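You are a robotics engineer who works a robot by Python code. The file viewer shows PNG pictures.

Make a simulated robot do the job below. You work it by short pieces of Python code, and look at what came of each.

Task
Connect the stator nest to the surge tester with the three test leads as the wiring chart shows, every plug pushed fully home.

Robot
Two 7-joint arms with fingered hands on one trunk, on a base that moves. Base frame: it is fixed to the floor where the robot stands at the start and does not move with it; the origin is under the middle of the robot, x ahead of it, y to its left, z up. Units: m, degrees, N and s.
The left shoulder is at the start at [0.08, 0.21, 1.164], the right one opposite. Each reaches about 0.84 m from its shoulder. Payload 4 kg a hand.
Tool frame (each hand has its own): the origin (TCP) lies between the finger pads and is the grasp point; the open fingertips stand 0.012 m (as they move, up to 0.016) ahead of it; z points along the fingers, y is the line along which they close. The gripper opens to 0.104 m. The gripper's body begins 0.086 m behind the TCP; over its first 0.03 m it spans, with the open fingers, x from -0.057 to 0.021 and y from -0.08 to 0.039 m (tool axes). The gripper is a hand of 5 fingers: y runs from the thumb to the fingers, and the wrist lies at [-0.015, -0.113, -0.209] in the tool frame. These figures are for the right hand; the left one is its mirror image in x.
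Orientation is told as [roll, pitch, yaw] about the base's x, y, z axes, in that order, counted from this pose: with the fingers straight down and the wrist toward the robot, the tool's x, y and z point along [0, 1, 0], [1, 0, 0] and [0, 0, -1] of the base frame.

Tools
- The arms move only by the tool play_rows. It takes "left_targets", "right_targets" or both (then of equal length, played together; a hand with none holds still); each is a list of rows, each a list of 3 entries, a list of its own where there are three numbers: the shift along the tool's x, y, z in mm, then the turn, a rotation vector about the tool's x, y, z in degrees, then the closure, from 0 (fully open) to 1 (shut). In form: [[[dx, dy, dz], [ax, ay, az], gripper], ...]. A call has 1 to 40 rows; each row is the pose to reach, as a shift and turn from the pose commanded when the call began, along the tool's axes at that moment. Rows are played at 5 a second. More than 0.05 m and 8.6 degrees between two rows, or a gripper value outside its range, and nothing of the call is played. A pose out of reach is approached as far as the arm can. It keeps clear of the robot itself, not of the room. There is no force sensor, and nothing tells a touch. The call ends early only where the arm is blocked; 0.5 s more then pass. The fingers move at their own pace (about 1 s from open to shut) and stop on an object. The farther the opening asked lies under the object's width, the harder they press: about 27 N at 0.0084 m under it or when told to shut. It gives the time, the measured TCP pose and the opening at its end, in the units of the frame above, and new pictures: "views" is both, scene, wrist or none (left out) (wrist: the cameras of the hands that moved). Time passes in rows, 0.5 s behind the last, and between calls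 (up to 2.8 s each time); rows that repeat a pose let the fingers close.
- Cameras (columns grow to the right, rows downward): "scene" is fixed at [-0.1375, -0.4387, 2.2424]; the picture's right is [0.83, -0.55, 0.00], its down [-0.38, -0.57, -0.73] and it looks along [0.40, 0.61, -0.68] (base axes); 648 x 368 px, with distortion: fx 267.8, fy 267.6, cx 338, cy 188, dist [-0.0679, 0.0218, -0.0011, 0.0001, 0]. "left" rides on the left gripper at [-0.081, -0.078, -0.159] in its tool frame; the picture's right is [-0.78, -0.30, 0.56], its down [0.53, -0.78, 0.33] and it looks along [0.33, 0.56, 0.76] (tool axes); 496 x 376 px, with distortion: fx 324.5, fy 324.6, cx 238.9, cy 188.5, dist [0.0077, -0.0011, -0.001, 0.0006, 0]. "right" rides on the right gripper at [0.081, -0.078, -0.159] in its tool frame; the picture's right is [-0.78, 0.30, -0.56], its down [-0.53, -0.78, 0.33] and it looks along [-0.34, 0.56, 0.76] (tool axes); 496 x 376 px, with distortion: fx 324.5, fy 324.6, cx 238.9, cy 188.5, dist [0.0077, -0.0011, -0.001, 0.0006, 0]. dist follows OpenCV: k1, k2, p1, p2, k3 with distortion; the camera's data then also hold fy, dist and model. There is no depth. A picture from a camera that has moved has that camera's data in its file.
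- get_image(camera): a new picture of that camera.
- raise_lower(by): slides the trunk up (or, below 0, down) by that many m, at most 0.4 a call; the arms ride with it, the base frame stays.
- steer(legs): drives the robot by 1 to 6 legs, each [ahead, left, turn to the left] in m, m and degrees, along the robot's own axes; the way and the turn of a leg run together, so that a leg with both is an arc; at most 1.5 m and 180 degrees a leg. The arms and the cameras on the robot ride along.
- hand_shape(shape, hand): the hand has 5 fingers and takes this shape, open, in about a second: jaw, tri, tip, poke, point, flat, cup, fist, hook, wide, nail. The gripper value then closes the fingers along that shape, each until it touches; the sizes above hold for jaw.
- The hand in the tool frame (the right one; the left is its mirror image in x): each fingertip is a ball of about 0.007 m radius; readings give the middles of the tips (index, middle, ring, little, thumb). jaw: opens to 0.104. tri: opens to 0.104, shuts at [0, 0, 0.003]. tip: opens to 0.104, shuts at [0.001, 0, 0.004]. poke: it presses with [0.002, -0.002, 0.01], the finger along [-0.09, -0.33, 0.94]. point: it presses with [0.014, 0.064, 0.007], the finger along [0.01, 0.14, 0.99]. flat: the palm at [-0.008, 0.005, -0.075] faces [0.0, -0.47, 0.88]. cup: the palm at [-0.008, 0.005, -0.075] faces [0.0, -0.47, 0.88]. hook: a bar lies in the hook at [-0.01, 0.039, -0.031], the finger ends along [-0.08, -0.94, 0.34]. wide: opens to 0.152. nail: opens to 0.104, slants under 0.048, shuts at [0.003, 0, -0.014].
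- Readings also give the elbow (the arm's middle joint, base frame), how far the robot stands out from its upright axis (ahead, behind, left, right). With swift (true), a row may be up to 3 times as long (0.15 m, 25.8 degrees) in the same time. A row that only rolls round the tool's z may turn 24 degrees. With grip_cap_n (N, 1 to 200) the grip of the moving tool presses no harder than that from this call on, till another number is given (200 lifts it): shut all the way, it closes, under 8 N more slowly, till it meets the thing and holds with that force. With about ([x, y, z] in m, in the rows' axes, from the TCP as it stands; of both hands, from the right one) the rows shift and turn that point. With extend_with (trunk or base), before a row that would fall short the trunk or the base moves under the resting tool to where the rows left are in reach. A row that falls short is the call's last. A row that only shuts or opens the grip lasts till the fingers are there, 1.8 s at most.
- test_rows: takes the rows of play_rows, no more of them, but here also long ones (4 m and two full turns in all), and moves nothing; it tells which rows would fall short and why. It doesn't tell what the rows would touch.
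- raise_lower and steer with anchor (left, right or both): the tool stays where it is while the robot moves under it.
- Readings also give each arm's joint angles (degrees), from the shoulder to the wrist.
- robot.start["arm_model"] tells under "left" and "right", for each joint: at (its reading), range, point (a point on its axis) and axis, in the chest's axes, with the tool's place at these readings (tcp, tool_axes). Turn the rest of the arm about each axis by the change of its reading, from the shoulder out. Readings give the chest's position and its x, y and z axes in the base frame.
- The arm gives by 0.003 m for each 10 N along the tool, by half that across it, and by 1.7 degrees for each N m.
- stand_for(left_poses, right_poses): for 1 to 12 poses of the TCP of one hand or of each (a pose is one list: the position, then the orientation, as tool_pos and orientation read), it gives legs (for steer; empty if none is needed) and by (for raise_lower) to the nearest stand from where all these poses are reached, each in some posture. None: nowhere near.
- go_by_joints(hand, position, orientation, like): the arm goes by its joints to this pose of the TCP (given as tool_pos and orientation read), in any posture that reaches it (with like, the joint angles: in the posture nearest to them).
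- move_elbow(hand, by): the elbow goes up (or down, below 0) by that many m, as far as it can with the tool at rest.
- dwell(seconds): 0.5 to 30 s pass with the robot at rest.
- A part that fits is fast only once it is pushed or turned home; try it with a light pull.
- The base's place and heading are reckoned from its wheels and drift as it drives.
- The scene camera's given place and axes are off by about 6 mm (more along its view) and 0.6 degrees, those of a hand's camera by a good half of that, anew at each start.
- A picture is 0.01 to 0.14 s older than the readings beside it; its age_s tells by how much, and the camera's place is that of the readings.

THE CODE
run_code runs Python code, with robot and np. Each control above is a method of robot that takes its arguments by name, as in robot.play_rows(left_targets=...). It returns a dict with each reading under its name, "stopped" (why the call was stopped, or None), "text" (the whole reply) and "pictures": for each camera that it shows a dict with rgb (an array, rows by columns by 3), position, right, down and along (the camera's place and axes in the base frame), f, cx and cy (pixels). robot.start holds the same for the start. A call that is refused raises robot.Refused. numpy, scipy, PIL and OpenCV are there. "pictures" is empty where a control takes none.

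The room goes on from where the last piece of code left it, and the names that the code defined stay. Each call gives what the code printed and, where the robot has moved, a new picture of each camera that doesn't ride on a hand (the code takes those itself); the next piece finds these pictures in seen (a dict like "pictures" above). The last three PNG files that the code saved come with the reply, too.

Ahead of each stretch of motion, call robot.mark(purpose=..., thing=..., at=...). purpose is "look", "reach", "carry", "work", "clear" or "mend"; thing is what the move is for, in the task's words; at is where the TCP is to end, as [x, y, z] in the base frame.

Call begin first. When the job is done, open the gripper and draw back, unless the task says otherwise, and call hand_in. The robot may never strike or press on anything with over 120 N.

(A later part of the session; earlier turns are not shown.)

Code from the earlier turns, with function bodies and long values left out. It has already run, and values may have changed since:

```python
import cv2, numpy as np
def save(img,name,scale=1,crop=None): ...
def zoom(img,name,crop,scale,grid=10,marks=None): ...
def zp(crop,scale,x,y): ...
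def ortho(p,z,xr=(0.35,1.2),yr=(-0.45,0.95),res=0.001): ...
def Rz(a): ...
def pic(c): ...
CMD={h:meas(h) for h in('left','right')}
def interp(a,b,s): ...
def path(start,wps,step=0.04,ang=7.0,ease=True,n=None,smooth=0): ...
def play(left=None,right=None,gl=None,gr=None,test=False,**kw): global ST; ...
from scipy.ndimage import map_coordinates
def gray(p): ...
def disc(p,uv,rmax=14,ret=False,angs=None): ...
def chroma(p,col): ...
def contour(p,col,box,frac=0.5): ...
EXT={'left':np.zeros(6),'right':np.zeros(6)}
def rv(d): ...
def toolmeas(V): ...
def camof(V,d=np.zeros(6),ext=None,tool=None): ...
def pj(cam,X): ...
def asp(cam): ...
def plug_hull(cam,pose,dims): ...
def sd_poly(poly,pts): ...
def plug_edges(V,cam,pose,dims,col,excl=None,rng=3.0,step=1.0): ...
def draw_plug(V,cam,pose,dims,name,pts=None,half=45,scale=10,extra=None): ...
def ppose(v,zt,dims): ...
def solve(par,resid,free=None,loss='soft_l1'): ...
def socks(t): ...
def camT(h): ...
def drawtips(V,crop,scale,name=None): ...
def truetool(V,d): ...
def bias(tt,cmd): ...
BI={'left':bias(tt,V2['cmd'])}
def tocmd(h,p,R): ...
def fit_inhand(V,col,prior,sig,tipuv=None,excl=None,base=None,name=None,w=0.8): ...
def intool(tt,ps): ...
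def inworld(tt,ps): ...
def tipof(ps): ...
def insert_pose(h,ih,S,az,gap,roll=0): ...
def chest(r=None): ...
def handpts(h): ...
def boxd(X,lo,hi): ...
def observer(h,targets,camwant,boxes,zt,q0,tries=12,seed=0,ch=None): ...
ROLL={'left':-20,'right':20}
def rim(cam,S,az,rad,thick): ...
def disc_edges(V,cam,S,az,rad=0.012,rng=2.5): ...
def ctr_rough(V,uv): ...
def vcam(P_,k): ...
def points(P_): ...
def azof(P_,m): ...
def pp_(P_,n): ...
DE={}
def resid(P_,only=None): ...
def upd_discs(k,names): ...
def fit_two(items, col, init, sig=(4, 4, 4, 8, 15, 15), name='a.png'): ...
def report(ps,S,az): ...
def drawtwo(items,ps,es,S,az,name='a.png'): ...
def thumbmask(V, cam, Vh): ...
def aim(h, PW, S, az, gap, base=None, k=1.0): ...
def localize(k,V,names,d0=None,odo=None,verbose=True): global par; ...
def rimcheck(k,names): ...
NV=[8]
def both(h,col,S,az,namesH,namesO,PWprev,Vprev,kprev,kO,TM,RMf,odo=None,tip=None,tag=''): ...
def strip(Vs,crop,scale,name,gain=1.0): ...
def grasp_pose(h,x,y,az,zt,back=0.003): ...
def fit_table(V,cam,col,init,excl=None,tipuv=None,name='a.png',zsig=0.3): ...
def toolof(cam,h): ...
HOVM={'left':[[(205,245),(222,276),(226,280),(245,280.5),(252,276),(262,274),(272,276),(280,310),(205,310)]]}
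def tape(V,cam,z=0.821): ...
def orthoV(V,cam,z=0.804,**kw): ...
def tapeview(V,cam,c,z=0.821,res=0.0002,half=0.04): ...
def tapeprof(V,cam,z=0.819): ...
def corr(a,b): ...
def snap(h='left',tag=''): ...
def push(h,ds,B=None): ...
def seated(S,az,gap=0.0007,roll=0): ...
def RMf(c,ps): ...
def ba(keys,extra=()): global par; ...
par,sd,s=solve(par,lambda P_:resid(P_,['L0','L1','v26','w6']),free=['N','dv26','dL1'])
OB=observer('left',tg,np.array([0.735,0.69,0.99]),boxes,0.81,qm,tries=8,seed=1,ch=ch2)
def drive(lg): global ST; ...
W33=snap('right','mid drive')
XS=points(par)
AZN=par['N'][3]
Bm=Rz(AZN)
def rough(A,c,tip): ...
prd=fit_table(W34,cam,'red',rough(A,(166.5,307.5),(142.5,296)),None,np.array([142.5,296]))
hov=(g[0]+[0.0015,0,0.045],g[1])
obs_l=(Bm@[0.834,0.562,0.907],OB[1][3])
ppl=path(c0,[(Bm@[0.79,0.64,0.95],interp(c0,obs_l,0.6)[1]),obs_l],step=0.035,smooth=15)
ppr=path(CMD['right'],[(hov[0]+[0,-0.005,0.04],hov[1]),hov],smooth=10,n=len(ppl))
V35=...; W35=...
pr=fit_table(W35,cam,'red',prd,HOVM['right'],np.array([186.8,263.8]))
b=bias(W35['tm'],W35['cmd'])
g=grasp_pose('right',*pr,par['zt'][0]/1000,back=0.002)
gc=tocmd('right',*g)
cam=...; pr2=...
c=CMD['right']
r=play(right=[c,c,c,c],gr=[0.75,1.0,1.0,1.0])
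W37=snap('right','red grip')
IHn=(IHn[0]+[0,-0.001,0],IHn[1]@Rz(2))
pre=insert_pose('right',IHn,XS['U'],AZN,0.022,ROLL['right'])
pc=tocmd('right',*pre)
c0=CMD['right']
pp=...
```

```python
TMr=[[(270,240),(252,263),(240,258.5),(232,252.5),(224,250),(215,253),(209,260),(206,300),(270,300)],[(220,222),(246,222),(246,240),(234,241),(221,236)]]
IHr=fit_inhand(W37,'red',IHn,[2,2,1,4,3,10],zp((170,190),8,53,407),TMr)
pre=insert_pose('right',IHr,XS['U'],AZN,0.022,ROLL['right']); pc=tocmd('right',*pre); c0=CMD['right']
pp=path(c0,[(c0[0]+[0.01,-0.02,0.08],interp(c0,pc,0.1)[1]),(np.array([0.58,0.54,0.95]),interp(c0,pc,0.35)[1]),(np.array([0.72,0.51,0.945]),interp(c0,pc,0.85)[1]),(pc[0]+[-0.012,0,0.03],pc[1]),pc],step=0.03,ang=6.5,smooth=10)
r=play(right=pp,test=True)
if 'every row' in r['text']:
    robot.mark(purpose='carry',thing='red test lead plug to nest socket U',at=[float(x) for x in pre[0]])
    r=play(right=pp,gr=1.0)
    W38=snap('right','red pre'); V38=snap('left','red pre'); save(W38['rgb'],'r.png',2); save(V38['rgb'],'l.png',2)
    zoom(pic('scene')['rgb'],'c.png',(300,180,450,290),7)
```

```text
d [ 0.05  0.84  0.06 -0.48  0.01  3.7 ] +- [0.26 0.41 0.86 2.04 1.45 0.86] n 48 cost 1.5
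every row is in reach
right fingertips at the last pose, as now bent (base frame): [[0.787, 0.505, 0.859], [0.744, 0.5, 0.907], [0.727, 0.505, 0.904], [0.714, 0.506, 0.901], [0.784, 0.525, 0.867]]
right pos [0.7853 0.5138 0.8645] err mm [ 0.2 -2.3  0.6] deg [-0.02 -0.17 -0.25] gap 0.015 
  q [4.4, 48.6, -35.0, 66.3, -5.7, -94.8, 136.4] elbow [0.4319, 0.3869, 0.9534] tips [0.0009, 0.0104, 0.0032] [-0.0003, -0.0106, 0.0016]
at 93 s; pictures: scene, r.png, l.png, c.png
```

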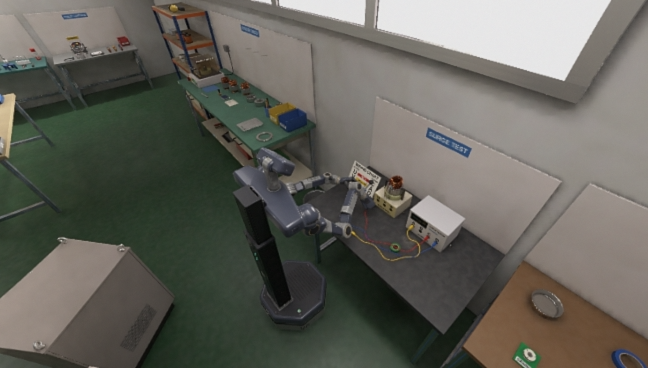

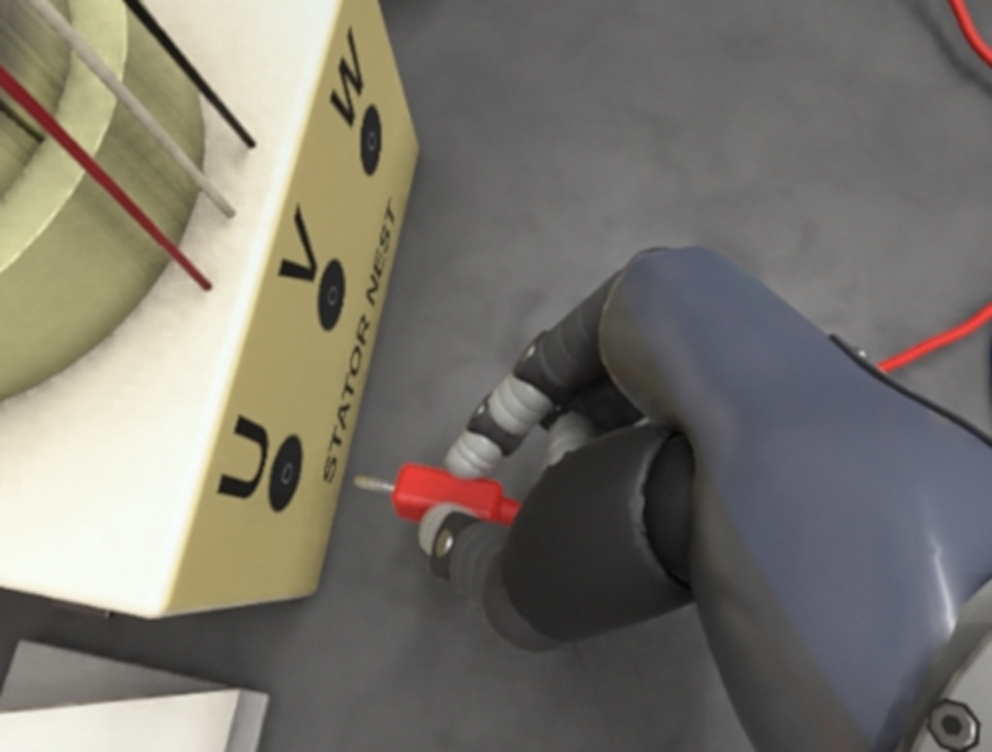

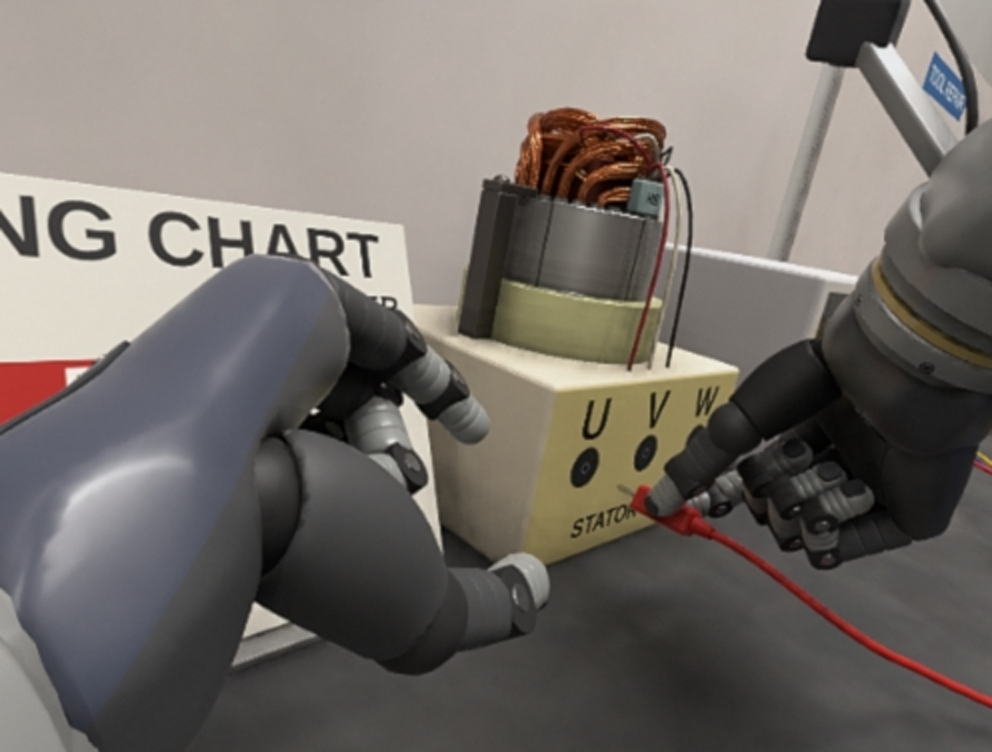

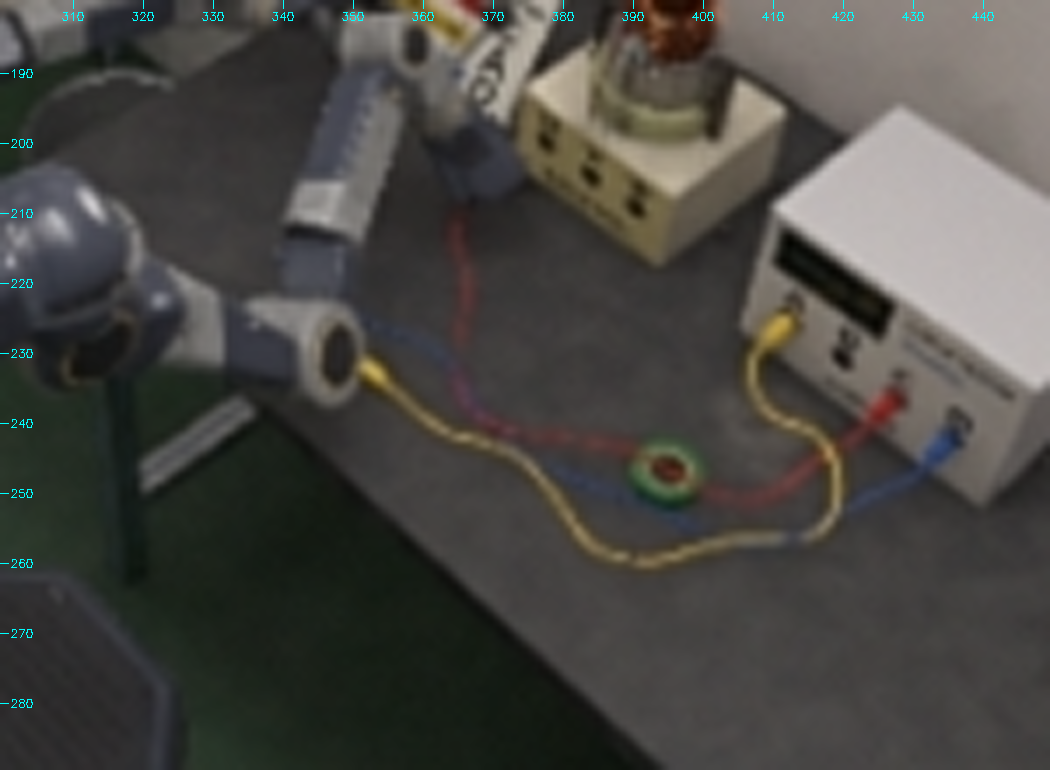

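```python
zoom(V35['rgb'],'c.png',(395,135,450,190),12)
V35['obs']={'dtl':np.array([412.8,146.3]),'dtr':np.array([438.8,147.2]),'dbr':np.array([430.8,174.2]),'dbl':np.array([403,179.8])}
print(pj(camof(V35),[points(par)[k] for k in V35['obs']]))
localize('v35',V35,'UVW'); localize('w38',W38,'UVW'); localize('v38',V38,'UV',par['dv35'])
KEEP=['v1','v2','v3','v5','v6','w6','v26','w32','w33','v33','w34','v34','v35','w38','v38']
sd,s=ba(KEEP,['odoA','odoM']); print(s.cost,len(s.fun))
for k in ('ext','extR','N','zt','dv35','dw38','dv38'): print(k,np.round(par[k],2),'+-',np.round(sd[k],2))
zoom(W38['rgb'],'a.png',(125,200,270,290),8); zoom(V38['rgb'],'b.png',(275,205,375,285),12)
```

```text
[[414.1364 146.4209]
 [438.3666 148.5292]
 [428.6366 177.1376]
 [403.5521 179.572 ]]
v35 [-0.4  -0.03 -0.64  0.05  0.01  0.01] {'U': 42, 'V': 42, 'W': 35}
w38 [-1.02  0.29 -0.18 -0.01 -0.    0.01] {'U': 25, 'V': 27, 'W': 17}
v38 [-0.27 -0.05 -0.81  0.01  0.02  0.01] {'U': 42, 'V': 42}
93.71498437109315 2166
ext [-0.4  -2.38 -2.25  0.13  0.03  0.18] +- [0.56 0.46 0.62 0.07 0.05 0.09]
extR [-4.79  0.74  0.24 -0.11  0.32 -0.15] +- [0.62 0.52 0.75 0.09 0.06 0.09]
N [855.35 404.62 859.55   7.49  59.95] +- [0.58 0.62 0.56 0.1  0.12]
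zt [801.85] +- [0.79]
dv35 [-0.08  0.01 -0.12  0.06  0.    0.01] +- [0.46 0.46 0.41 0.07 0.08 0.06]
dw38 [-0.27  0.02 -0.03 -0.01 -0.   -0.02] +- [0.51 0.49 0.47 0.08 0.08 0.07]
dv38 [-0.01  0.01 -0.32  0.    0.01  0.02] +- [0.47 0.47 0.41 0.07 0.08 0.07]
at 93 s; pictures: c.png, a.png, b.png
```

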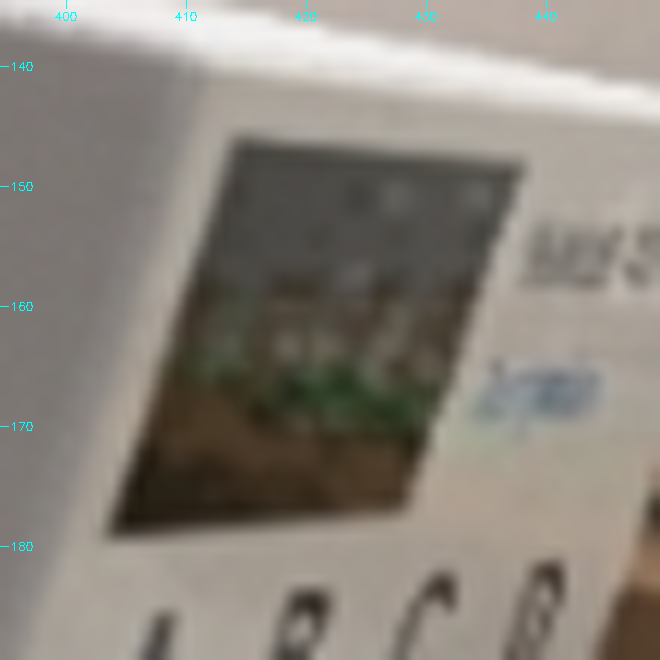

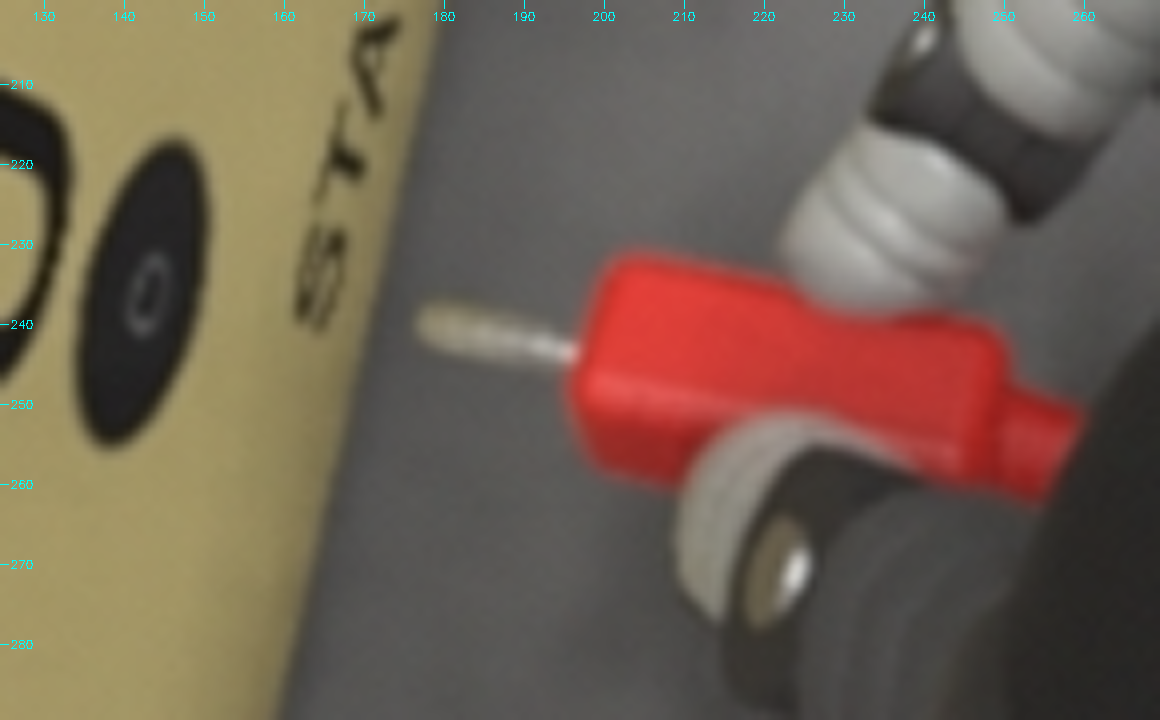

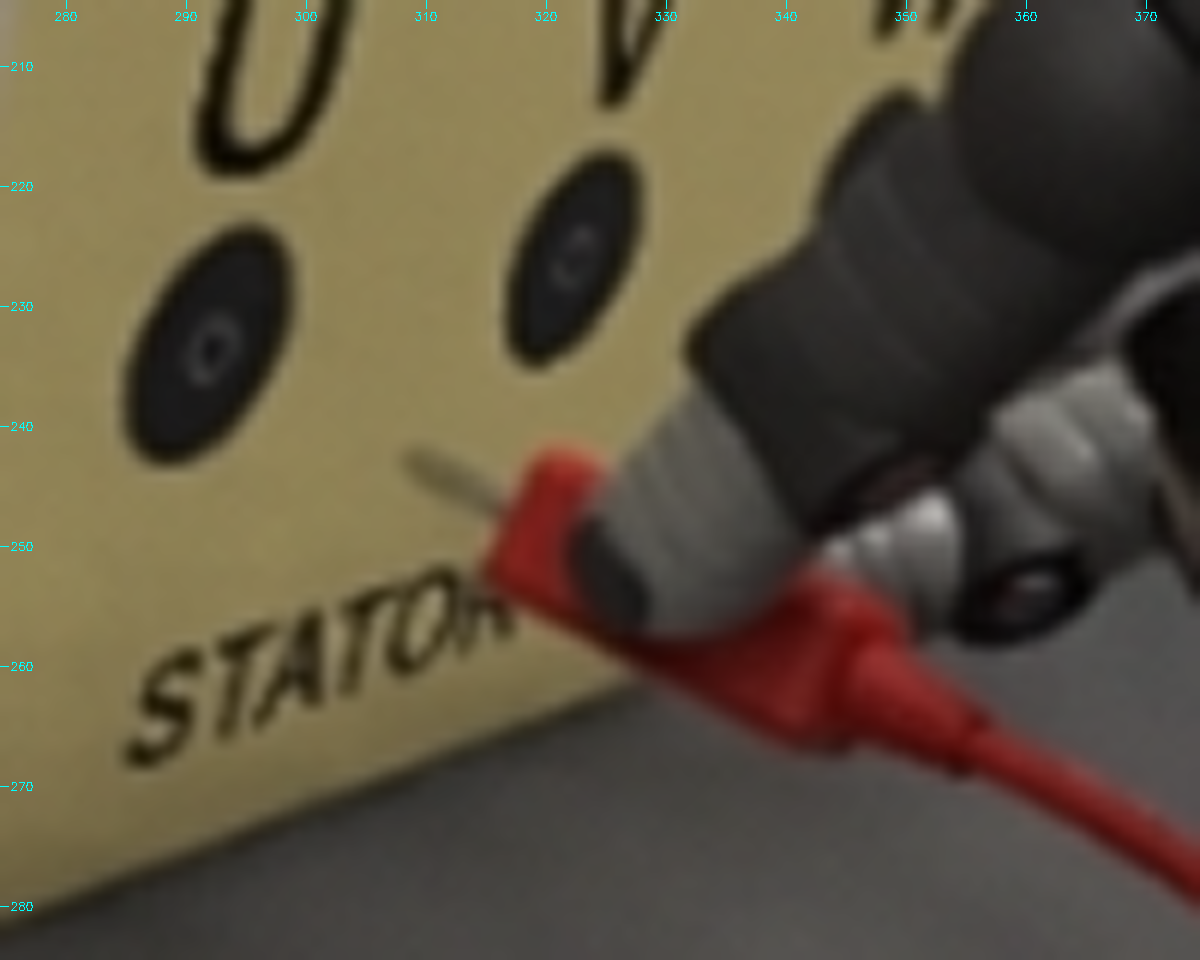

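```python
c5=(395,135)
V35['obs']={'dtl':np.array(zp(c5,12,232,134)),'dtr':np.array(zp(c5,12,528,161)),'dbr':np.array(zp(c5,12,408,514)),'dbl':np.array(zp(c5,12,104,541))}
def disc_edges(V,cam,S,az,rad=0.012,rng=2.5):
    if ((S-cam[0])@cam[1])[2]<0.05: return np.zeros((0,2))
    G=gray(V); I=V['rgb'].astype(float); sat=I.max(2)-I.min(2); poly=rim(cam,S,az,rad,0.0002); out=[]
    for a,b in zip(poly,np.roll(poly,-1,0)):
        e=b-a; ln=np.linalg.norm(e); n=np.array([e[1],-e[0]])/ln; q=(a+b)/2
        if not(4<q[0]<491 and 4<q[1]<371): continue
        ts=np.arange(-rng,rng+.01,0.1); co=[q[1]+ts*n[1],q[0]+ts*n[0]]; v=map_coordinates(G,co,order=1)
        lo=v[:20].min(); hi=v[20:].max()
        if hi-lo<50 or lo>65 or map_coordinates(sat,co,order=1)[:10].max()>32: continue
        th=(lo+hi)/2; idx=np.where((v[:-1]<th)&(v[1:]>=th))[0]
        if len(idx)==0: continue
        i=idx[0]; out.append(q+n*(ts[i]+0.1*(th-v[i])/(v[i+1]-v[i])))
    return np.array(out).reshape(-1,2)
upd_discs('w38','UVW'); upd_discs('w34','UVW'); upd_discs('v35','UVW'); print({m:len(DE[('w38',m)]) for m in 'UVW'})
sd,s=ba(KEEP,['odoA','odoM']); print(s.cost,len(s.fun))
for k in ('ext','extR','N','zt','dv35','dw38','dv38'): print(k,np.round(par[k],2),'+-',np.round(sd[k],2))
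EXT['left']=par['ext'].copy(); EXT['right']=par['extR'].copy(); XS=points(par); AZN=par['N'][3]; Bm=Rz(AZN)
cH=vcam(par,'w38'); cO=vcam(par,'v38')
TM38=[[(270,240),(254,264),(240,258),(232,252),(224,249.5),(215,252),(209,258),(206,300),(270,300)],[(220,222),(246,222),(246,240),(234,241),(221,236)]]
RM38=[[(345,230),(326,241),(322,246),(320.5,251),(323,257),(330,260),(338,257.5),(342,253),(360,245)]]
tt=toolof(cH,'right'); items=[(W38,cH,TM38,np.array(zp((125,200),8,413,320))),(V38,cO,RM38,np.array(zp((275,205),12,400,455)))]
PW38,es=fit_two(items,'red',inworld(tt,IHr)); report(PW38,XS['U'],AZN); drawtwo(items,PW38,es,XS['U'],AZN); print(intool(tt,PW38)[0])
```

```text
{'U': 42, 'V': 42, 'W': 42}
code17:8: RuntimeWarning: invalid value encountered in sqrt
  C=np.linalg.pinv(s.jac.T@s.jac); sd={k:np.sqrt(np.diag(C))[ix[i]:ix[i+1]] for i,k in enumerate(keys)}
78.21317888611082 2249
ext [-0.33 -2.44 -2.26  0.11  0.01  0.17] +- [0.56 0.46 0.62 0.07 0.05 0.09]
extR [-4.78  0.7   0.1  -0.1   0.32 -0.16] +- [0.6  0.52 0.73 0.08 0.06 0.09]
N [855.38 404.63 859.67   7.51  59.97] +- [0.58 0.61 0.56 0.1  0.11]
zt [801.89] +- [0.79]
dv35 [-0.05  0.04 -0.22  0.01  0.01  0.  ] +- [0.46 0.46 0.41 0.06 0.08 0.06]
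dw38 [-0.28  0.05  0.02 -0.02 -0.01 -0.01] +- [0.51 0.49 0.45 0.07 0.08 0.07]
dv38 [ 0.01 -0.01 -0.28  0.01  0.01  0.02] +- [0.47 0.47 0.41 0.07 0.08 0.07]
d [ 0.35 -0.9  -1.95 -1.44  0.36 -1.22] +- [0.11 0.14 0.15 1.42 0.62 0.72] n [60, 47] cost 10.4
tip rel. hole (ahead,left,up) mm [-21.39  -1.43  -0.88] body gap 35.55 yaw -1.3 pitch up -0.6
[0.0002 0.0004 0.0077]
at 93 s; pictures: a.png
```

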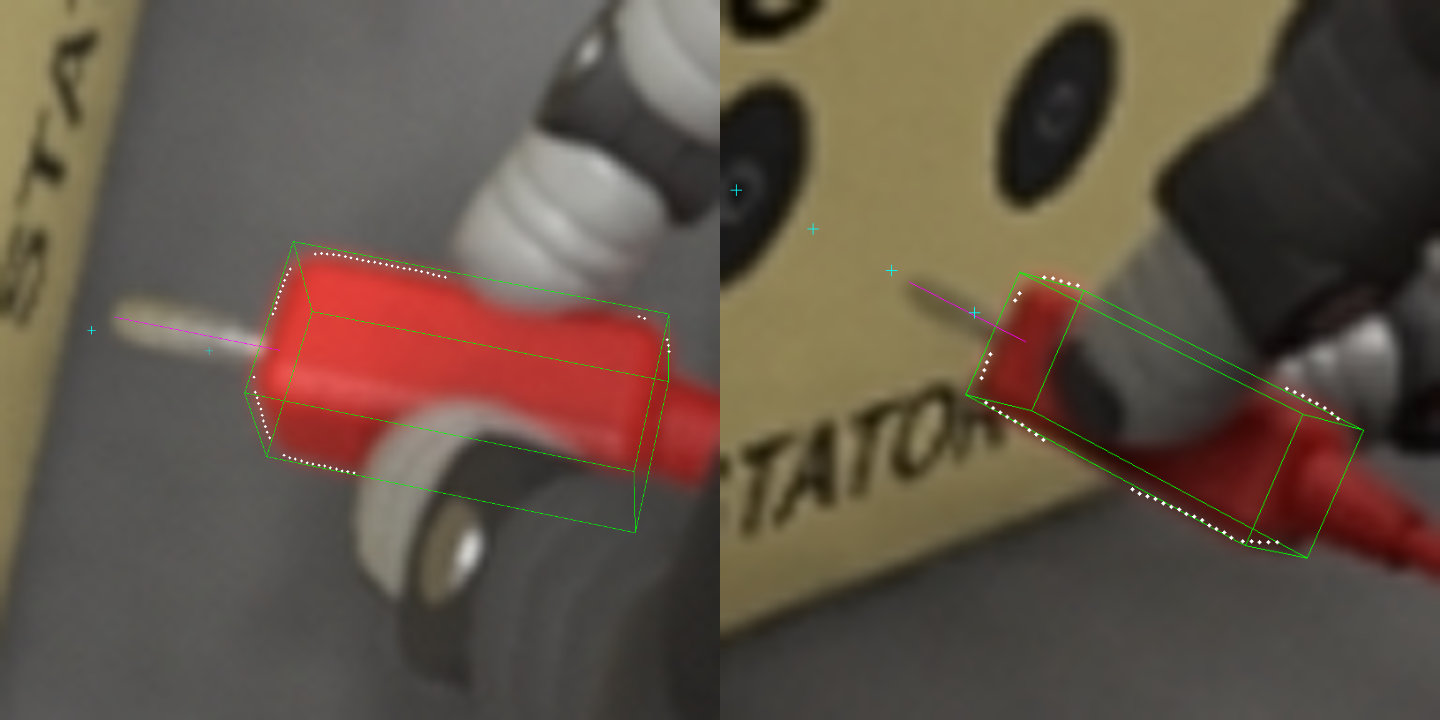

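```python
robot.mark(purpose='work',thing='push red plug into nest socket U',at=[0.821,0.521,0.866])
tgt=aim('right',PW38,XS['U']+[0,0,0.0001],AZN,0.002,k=0.8)
r=play(right=path(CMD['right'],[tgt],step=0.008,ang=2),gr=1.0)
ref38=pj(cO,PW38[0])[0]
def RMf(c,ps): return [(np.array(RM38[0])+pj(c,ps[0])[0]-ref38).tolist()]
NV[0]=39
PW39,W39,V39,k39=both('right','red',XS['U'],AZN,'UVW','U',PW38,W38,'w38','v38',TM38,RMf)
```

```text
right pos [0.803  0.5174 0.8653] err mm [-1.1 -2.   0.7] deg [-0.36 -0.12 -0.31] gap 0.015 
  q [3.3, 51.3, -34.3, 61.1, -5.1, -91.6, 135.4] elbow [0.4379, 0.3906, 0.9619] tips [0.0009, 0.0104, 0.0032] [-0.0003, -0.0106, 0.0016]
v39 [ 0.49 -0.3   0.2  -0.02 -0.01 -0.  ] {'U': 40, 'V': 42, 'W': 42}
w39 [-0.05 -0.01 -0.28  0.01  0.01  0.01] {'U': 42}
d [-0.11  0.08  0.15  0.71  0.21 -0.04] +- [0.12 0.14 0.17 1.5  0.79 0.8 ] n [58, 44] cost 7.3
tip rel. hole (ahead,left,up) mm [-2.63 -0.74 -0.44] body gap 16.79 yaw -0.3 pitch up -0.5
in hand [0.1817 0.2884 7.4966] tip [23.7965 -2.0714 25.1236]
at 94 s; pictures: scene, a.png
```

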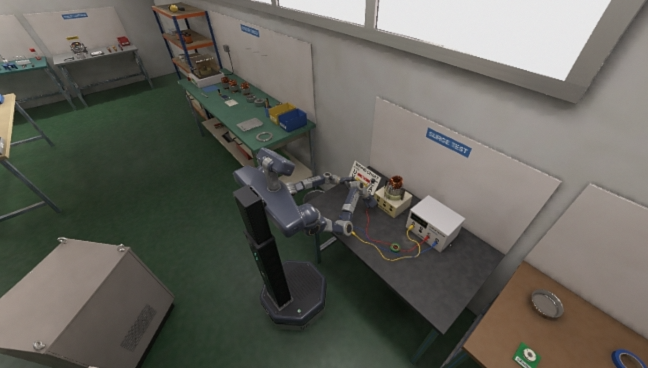

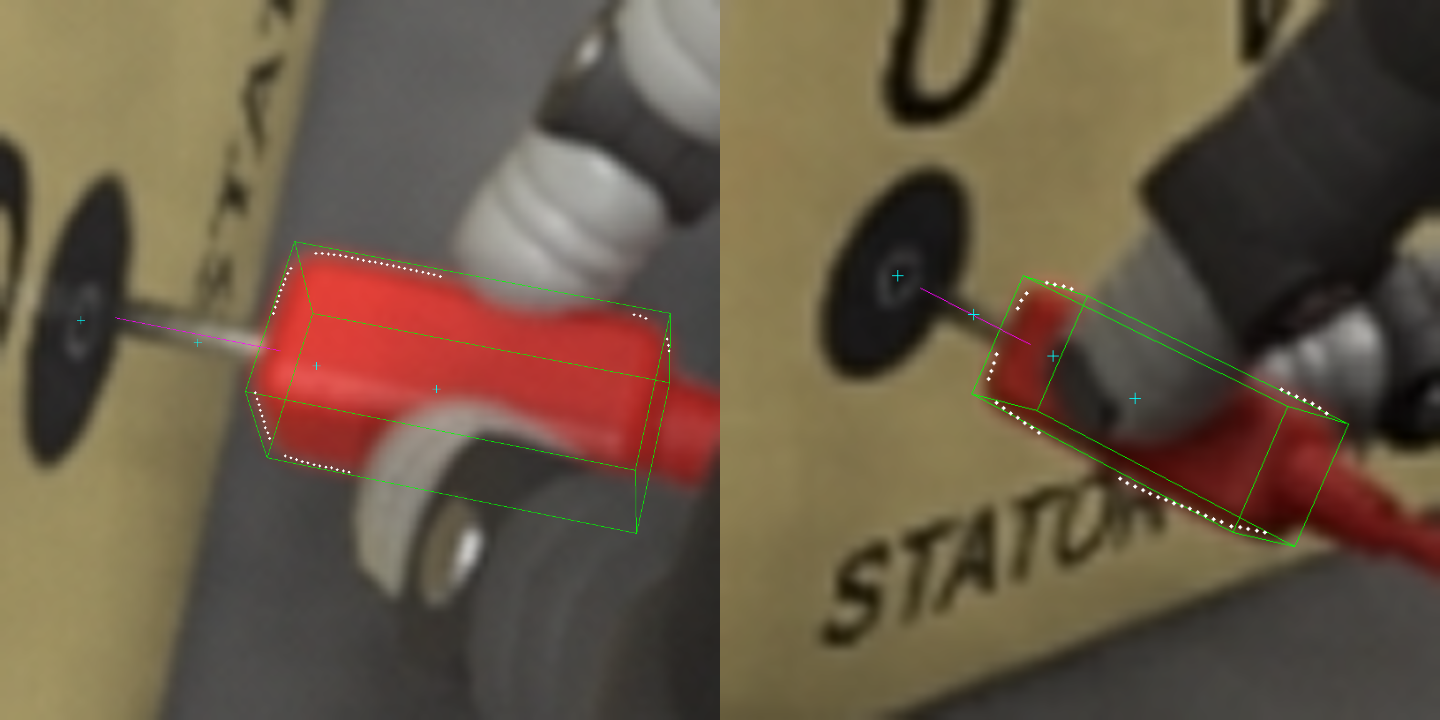

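```python
r=push('right',[(1.2,0.7,0.7),(3.7,0.7,0.7),(6.3,0.7,0.7),(9,0.7,0.7)])
PW40,W40,V40,k40=both('right','red',XS['U'],AZN,'UVW','U',PW39,W39,k39,'v38',TM38,RMf)
```

```text
right pos [0.8096 0.5188 0.8666] err mm [-3.4 -2.5  1.3] deg [-0.37  0.16 -0.31] gap 0.015 
  q [2.6, 52.7, -33.9, 58.5, -4.8, -90.6, 135.4] elbow [0.4452, 0.3937, 0.9689] tips [0.0009, 0.0104, 0.0032] [-0.0003, -0.0106, 0.0016]
v40 [ 0.71  0.09  0.3  -0.   -0.04 -0.04] {'U': 40, 'V': 42, 'W': 40}
w40 [-0.02 -0.   -0.21  0.01  0.01  0.  ] {'U': 36}
d [-0.62 -0.02 -0.06 -0.15  0.14  0.63] +- [0.12 0.13 0.18 1.57 0.86 0.75] n [58, 39] cost 6.5
tip rel. hole (ahead,left,up) mm [3.74 0.35 0.78] body gap 10.42 yaw 0.3 pitch up -0.6
in hand [-0.3446  0.3559  7.1749] tip [23.2009 -2.3243 24.8486]
at 95 s; pictures: scene, a.png
```

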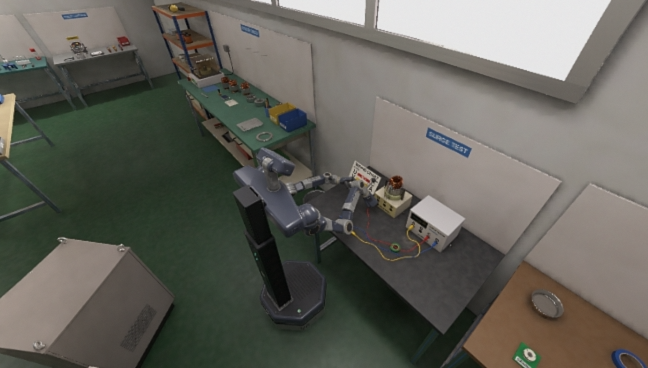

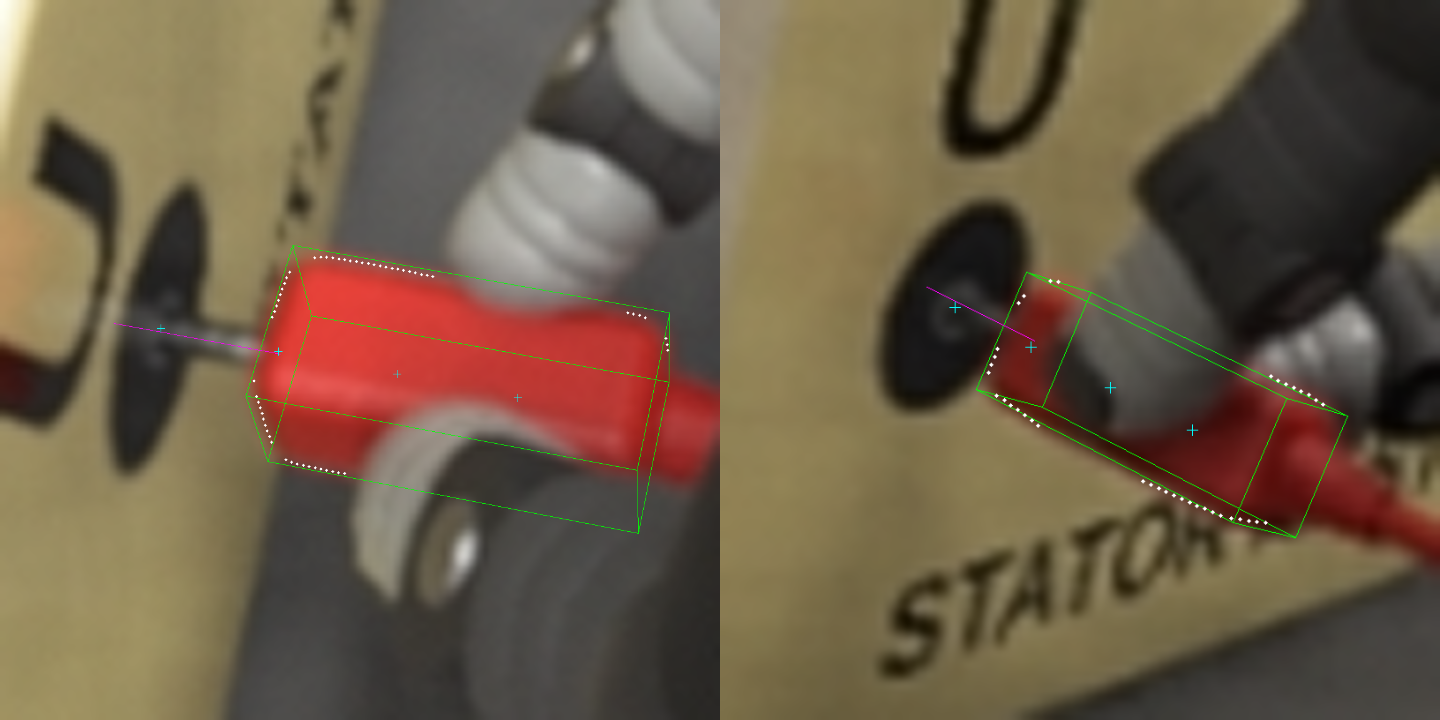

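```python
r=push('right',[(2.5,0,-0.5),(5,0,-0.7),(7.5,0,-0.7),(10,0,-0.7),(12.5,0,-0.7),(14.7,0,-0.7),(16.5,0,-0.7),(18,0,-0.7)])
PW41,W41,V41,k41=both('right','red',XS['U'],AZN,'UVW','U',PW40,W40,k40,'v38',TM38,RMf)
strip([W41],(165,200,275,280),10,'b.png',1.2)
```

```text
right pos [0.8239 0.5202 0.8665] err mm [-6.9 -3.5  1.9] deg [-0.08  0.36 -0.14] gap 0.015 
  q [1.3, 55.5, -32.9, 52.8, -3.8, -87.9, 134.7] elbow [0.4527, 0.3998, 0.9815] tips [0.0011, 0.0115, 0.0038] [-0.0043, -0.0105, 0.0009]
v41 [ 0.55  0.08  0.08 -0.01 -0.03  0.  ] {'U': 24, 'V': 37, 'W': 30}
w41 [ 0.34  0.27  0.2  -0.   -0.01  0.01] {'U': 30}
d [-3.87 -0.49 -0.44 -4.69 -0.11  0.45] +- [0.12 0.14 0.22 1.72 1.19 0.66] n [49, 32] cost 2.5
tip rel. hole (ahead,left,up) mm [13.44  0.08 -0.03] body gap 0.71 yaw 1.0 pitch up -0.6
in hand [-3.6464  1.2013  5.2306] tip [19.9058 -1.7122 22.8585]
at 97 s; pictures: scene, a.png, b.png
```

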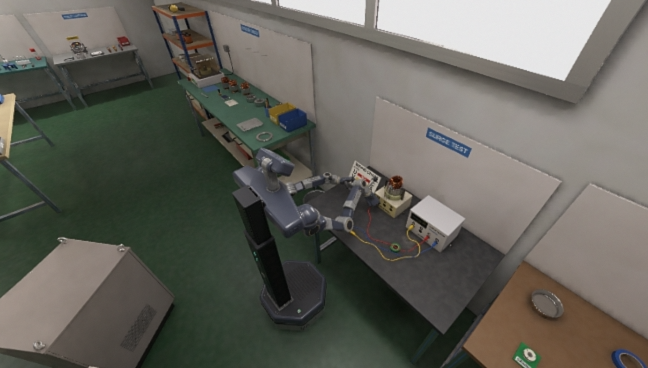

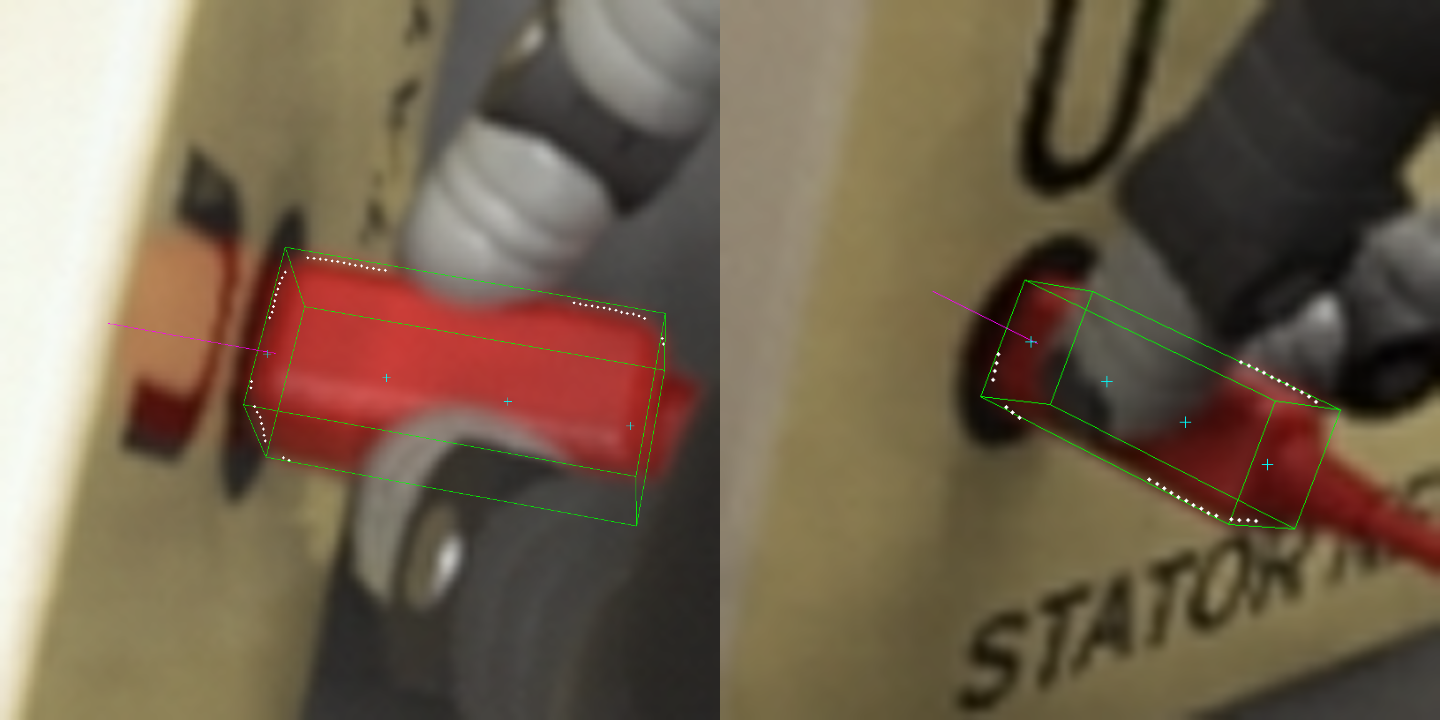

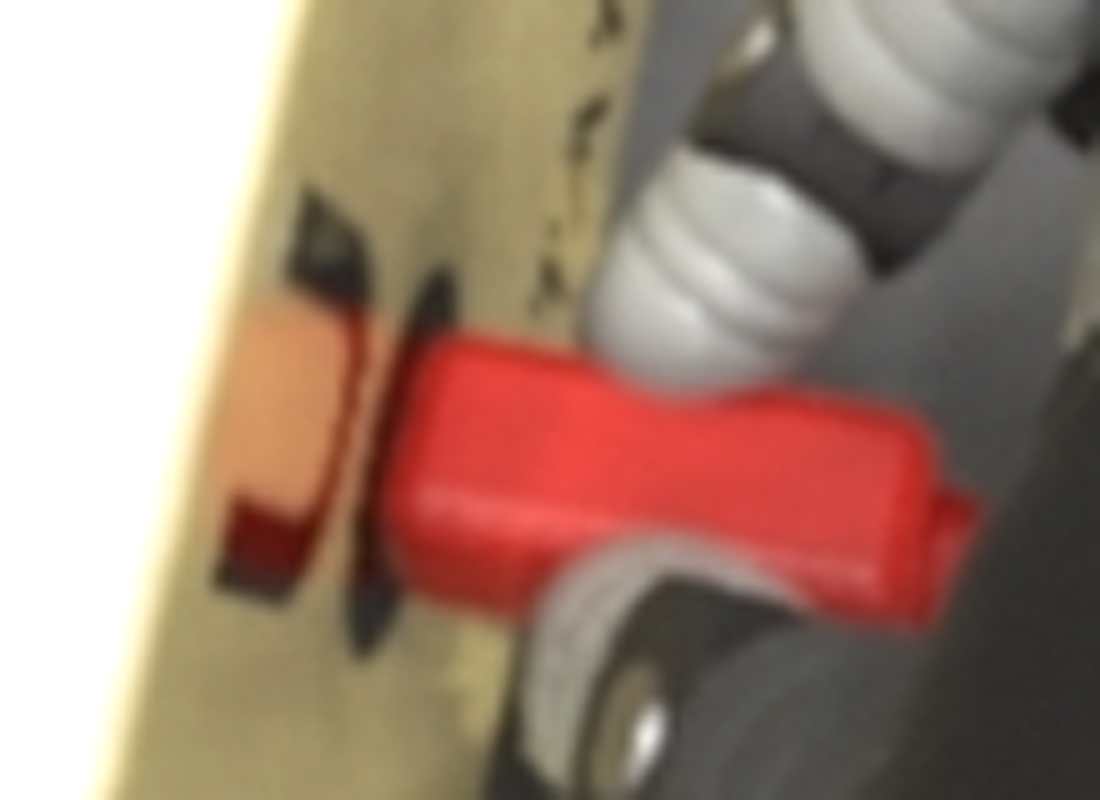

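```python
r=push('right',[(1.2,0,0),(1.2,0,0),(-3,0,0),(-6.5,0,0),(-9.3,0,0)])
PW42,W42,V42,k42=both('right','red',XS['U'],AZN,'UVW','U',PW41,W41,k41,'v38',TM38,RMf)
print(bias(toolof(vcam(par,k42),'right'),CMD['right'])[0],bias(toolof(vcam(par,k39),'right'),W39['cmd'])[0])
```

```text
right pos [0.8213 0.52   0.8657] err mm [-0.3 -2.4  1.1] deg [-0.06 -0.11  0.19] gap 0.0143 
  q [2.0, 54.0, -33.0, 55.7, -4.5, -88.6, 134.8] elbow [0.4521, 0.3957, 0.978] tips [0.0025, 0.0125, 0.0027] [-0.0011, -0.0095, 0.0006]
v42 [ 0.31  0.08  0.13  0.   -0.03 -0.07] {'U': 24, 'V': 42, 'W': 35}
w42 [-0.06 -0.12 -0.07  0.    0.   -0.01] {'U': 29}
d [ 1.82  0.19  0.41  0.94 -1.48  0.29] +- [0.12 0.12 0.24 1.57 1.07 0.62] n [54, 33] cost 4.8
tip rel. hole (ahead,left,up) mm [13.37  0.25  1.29] body gap 0.78 yaw 1.1 pitch up 1.5
in hand [-1.9778  0.788   5.9917] tip [21.9963 -2.3471 23.002 ]
[ 0.0004 -0.0028  0.0015] [-0.0006 -0.0027  0.0007]
at 99 s; pictures: scene, a.png
```

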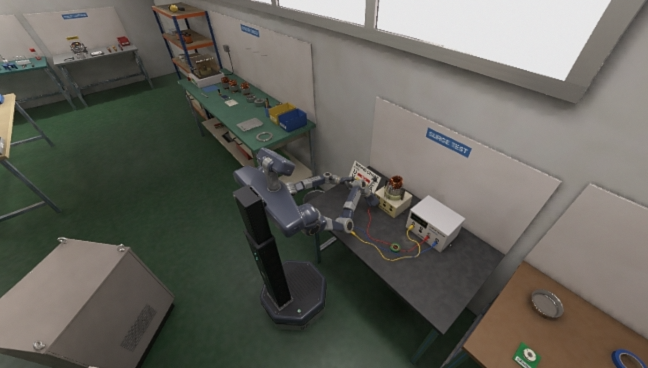

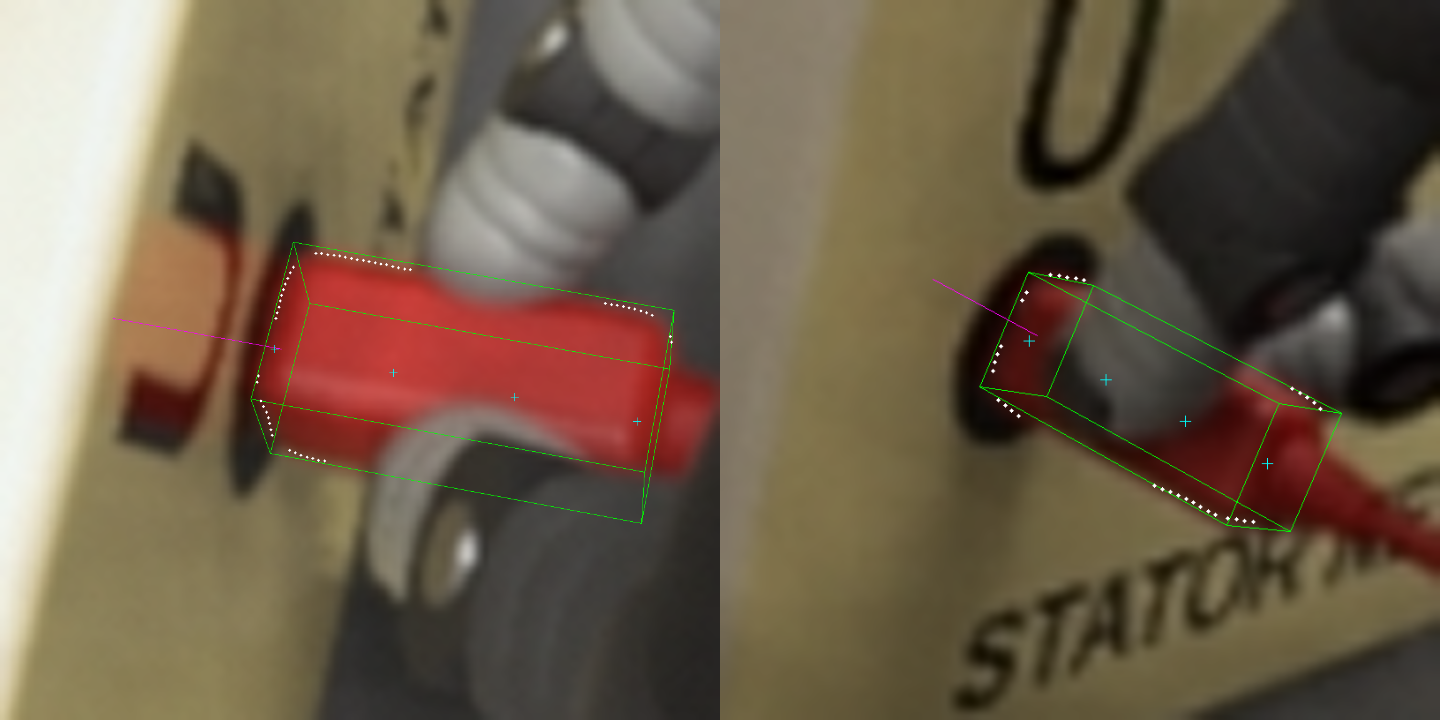

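```python
py=fit_table(W33,vcam(par,'w33'),'yellow',[0.5405,0.421,99],name=None)
robot.mark(purpose='clear',thing='red test lead plug',at=[0.80,0.525,0.91])
c=CMD['right']; c=(c[0]+Bm@[0.001,0,0],c[1]); up=(c[0]+Bm@[-0.02,0.008,0.045],c[1])
g=grasp_pose('right',*py,par['zt'][0]/1000,back=0.002); hov=(g[0]+[0.003,0.0015,0.046],g[1]); mid=interp(up,hov,0.55)
pp=path(c,[up,(mid[0]*[1,1,0]+[0,0,0.94],mid[1]),(hov[0]+[0,0,0.03],interp(up,hov,0.97)[1]),hov],step=0.032,ang=7,smooth=8)
print(len(pp)); r=play(right=pp,gr=0.62,test=True)
if 'every row' in r['text']:
    r=play(right=[c,c,c],gr=0.62)
    if r['right_finger_gap']>0.028:
        robot.mark(purpose='reach',thing='yellow test lead, other plug',at=[float(x) for x in g[0]])
        r=play(right=pp,gr=0.62)
        W43=snap('right','yel hover'); V43=snap('left','yel hover'); save(W43['rgb'],'r.png',2); save(V43['rgb'],'l.png',2)
        save(ortho(pic('scene'),0.805,xr=(0.42,0.95),yr=(-0.1,0.8),res=0.0008),'c.png')
```

```text
d [-0.86  0.65  0.04  0.06  0.01 13.98] +- [0.8  0.3  0.31 0.31 0.3  1.61] n [63] cost 35.0
plug [  0.54     0.4201 112.9813] z 0.8084
19
every row is in reach
right fingertips at the last pose, as now bent (base frame): [[0.553, 0.424, 0.857], [0.557, 0.378, 0.901], [0.562, 0.361, 0.896], [0.565, 0.348, 0.894], [0.534, 0.412, 0.856]]
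right pos [0.8212 0.5203 0.8648] err mm [-1.4 -2.3  0.2] deg [-0.07 -0.01  0.22] gap 0.036 
  q [2.0, 53.9, -33.1, 55.6, -4.5, -88.5, 134.7] elbow [0.4521, 0.3957, 0.978] tips [0.0013, 0.0249, 0.0039] [-0.0011, -0.0269, 0.0021]
right pos [0.5422 0.4163 0.8589] err mm [-2.4 -1.6  1. ] deg [ 0.28  0.12 -0.18] gap 0.0389 
  q [66.8, 15.1, -37.7, 104.2, 59.6, -98.2, -12.4] elbow [0.2394, 0.3214, 0.8689] tips [0.0005, 0.0277, 0.0041] [-0.0005, -0.0276, 0.0028]
at 104 s; pictures: scene, r.png, l.png, c.png
```

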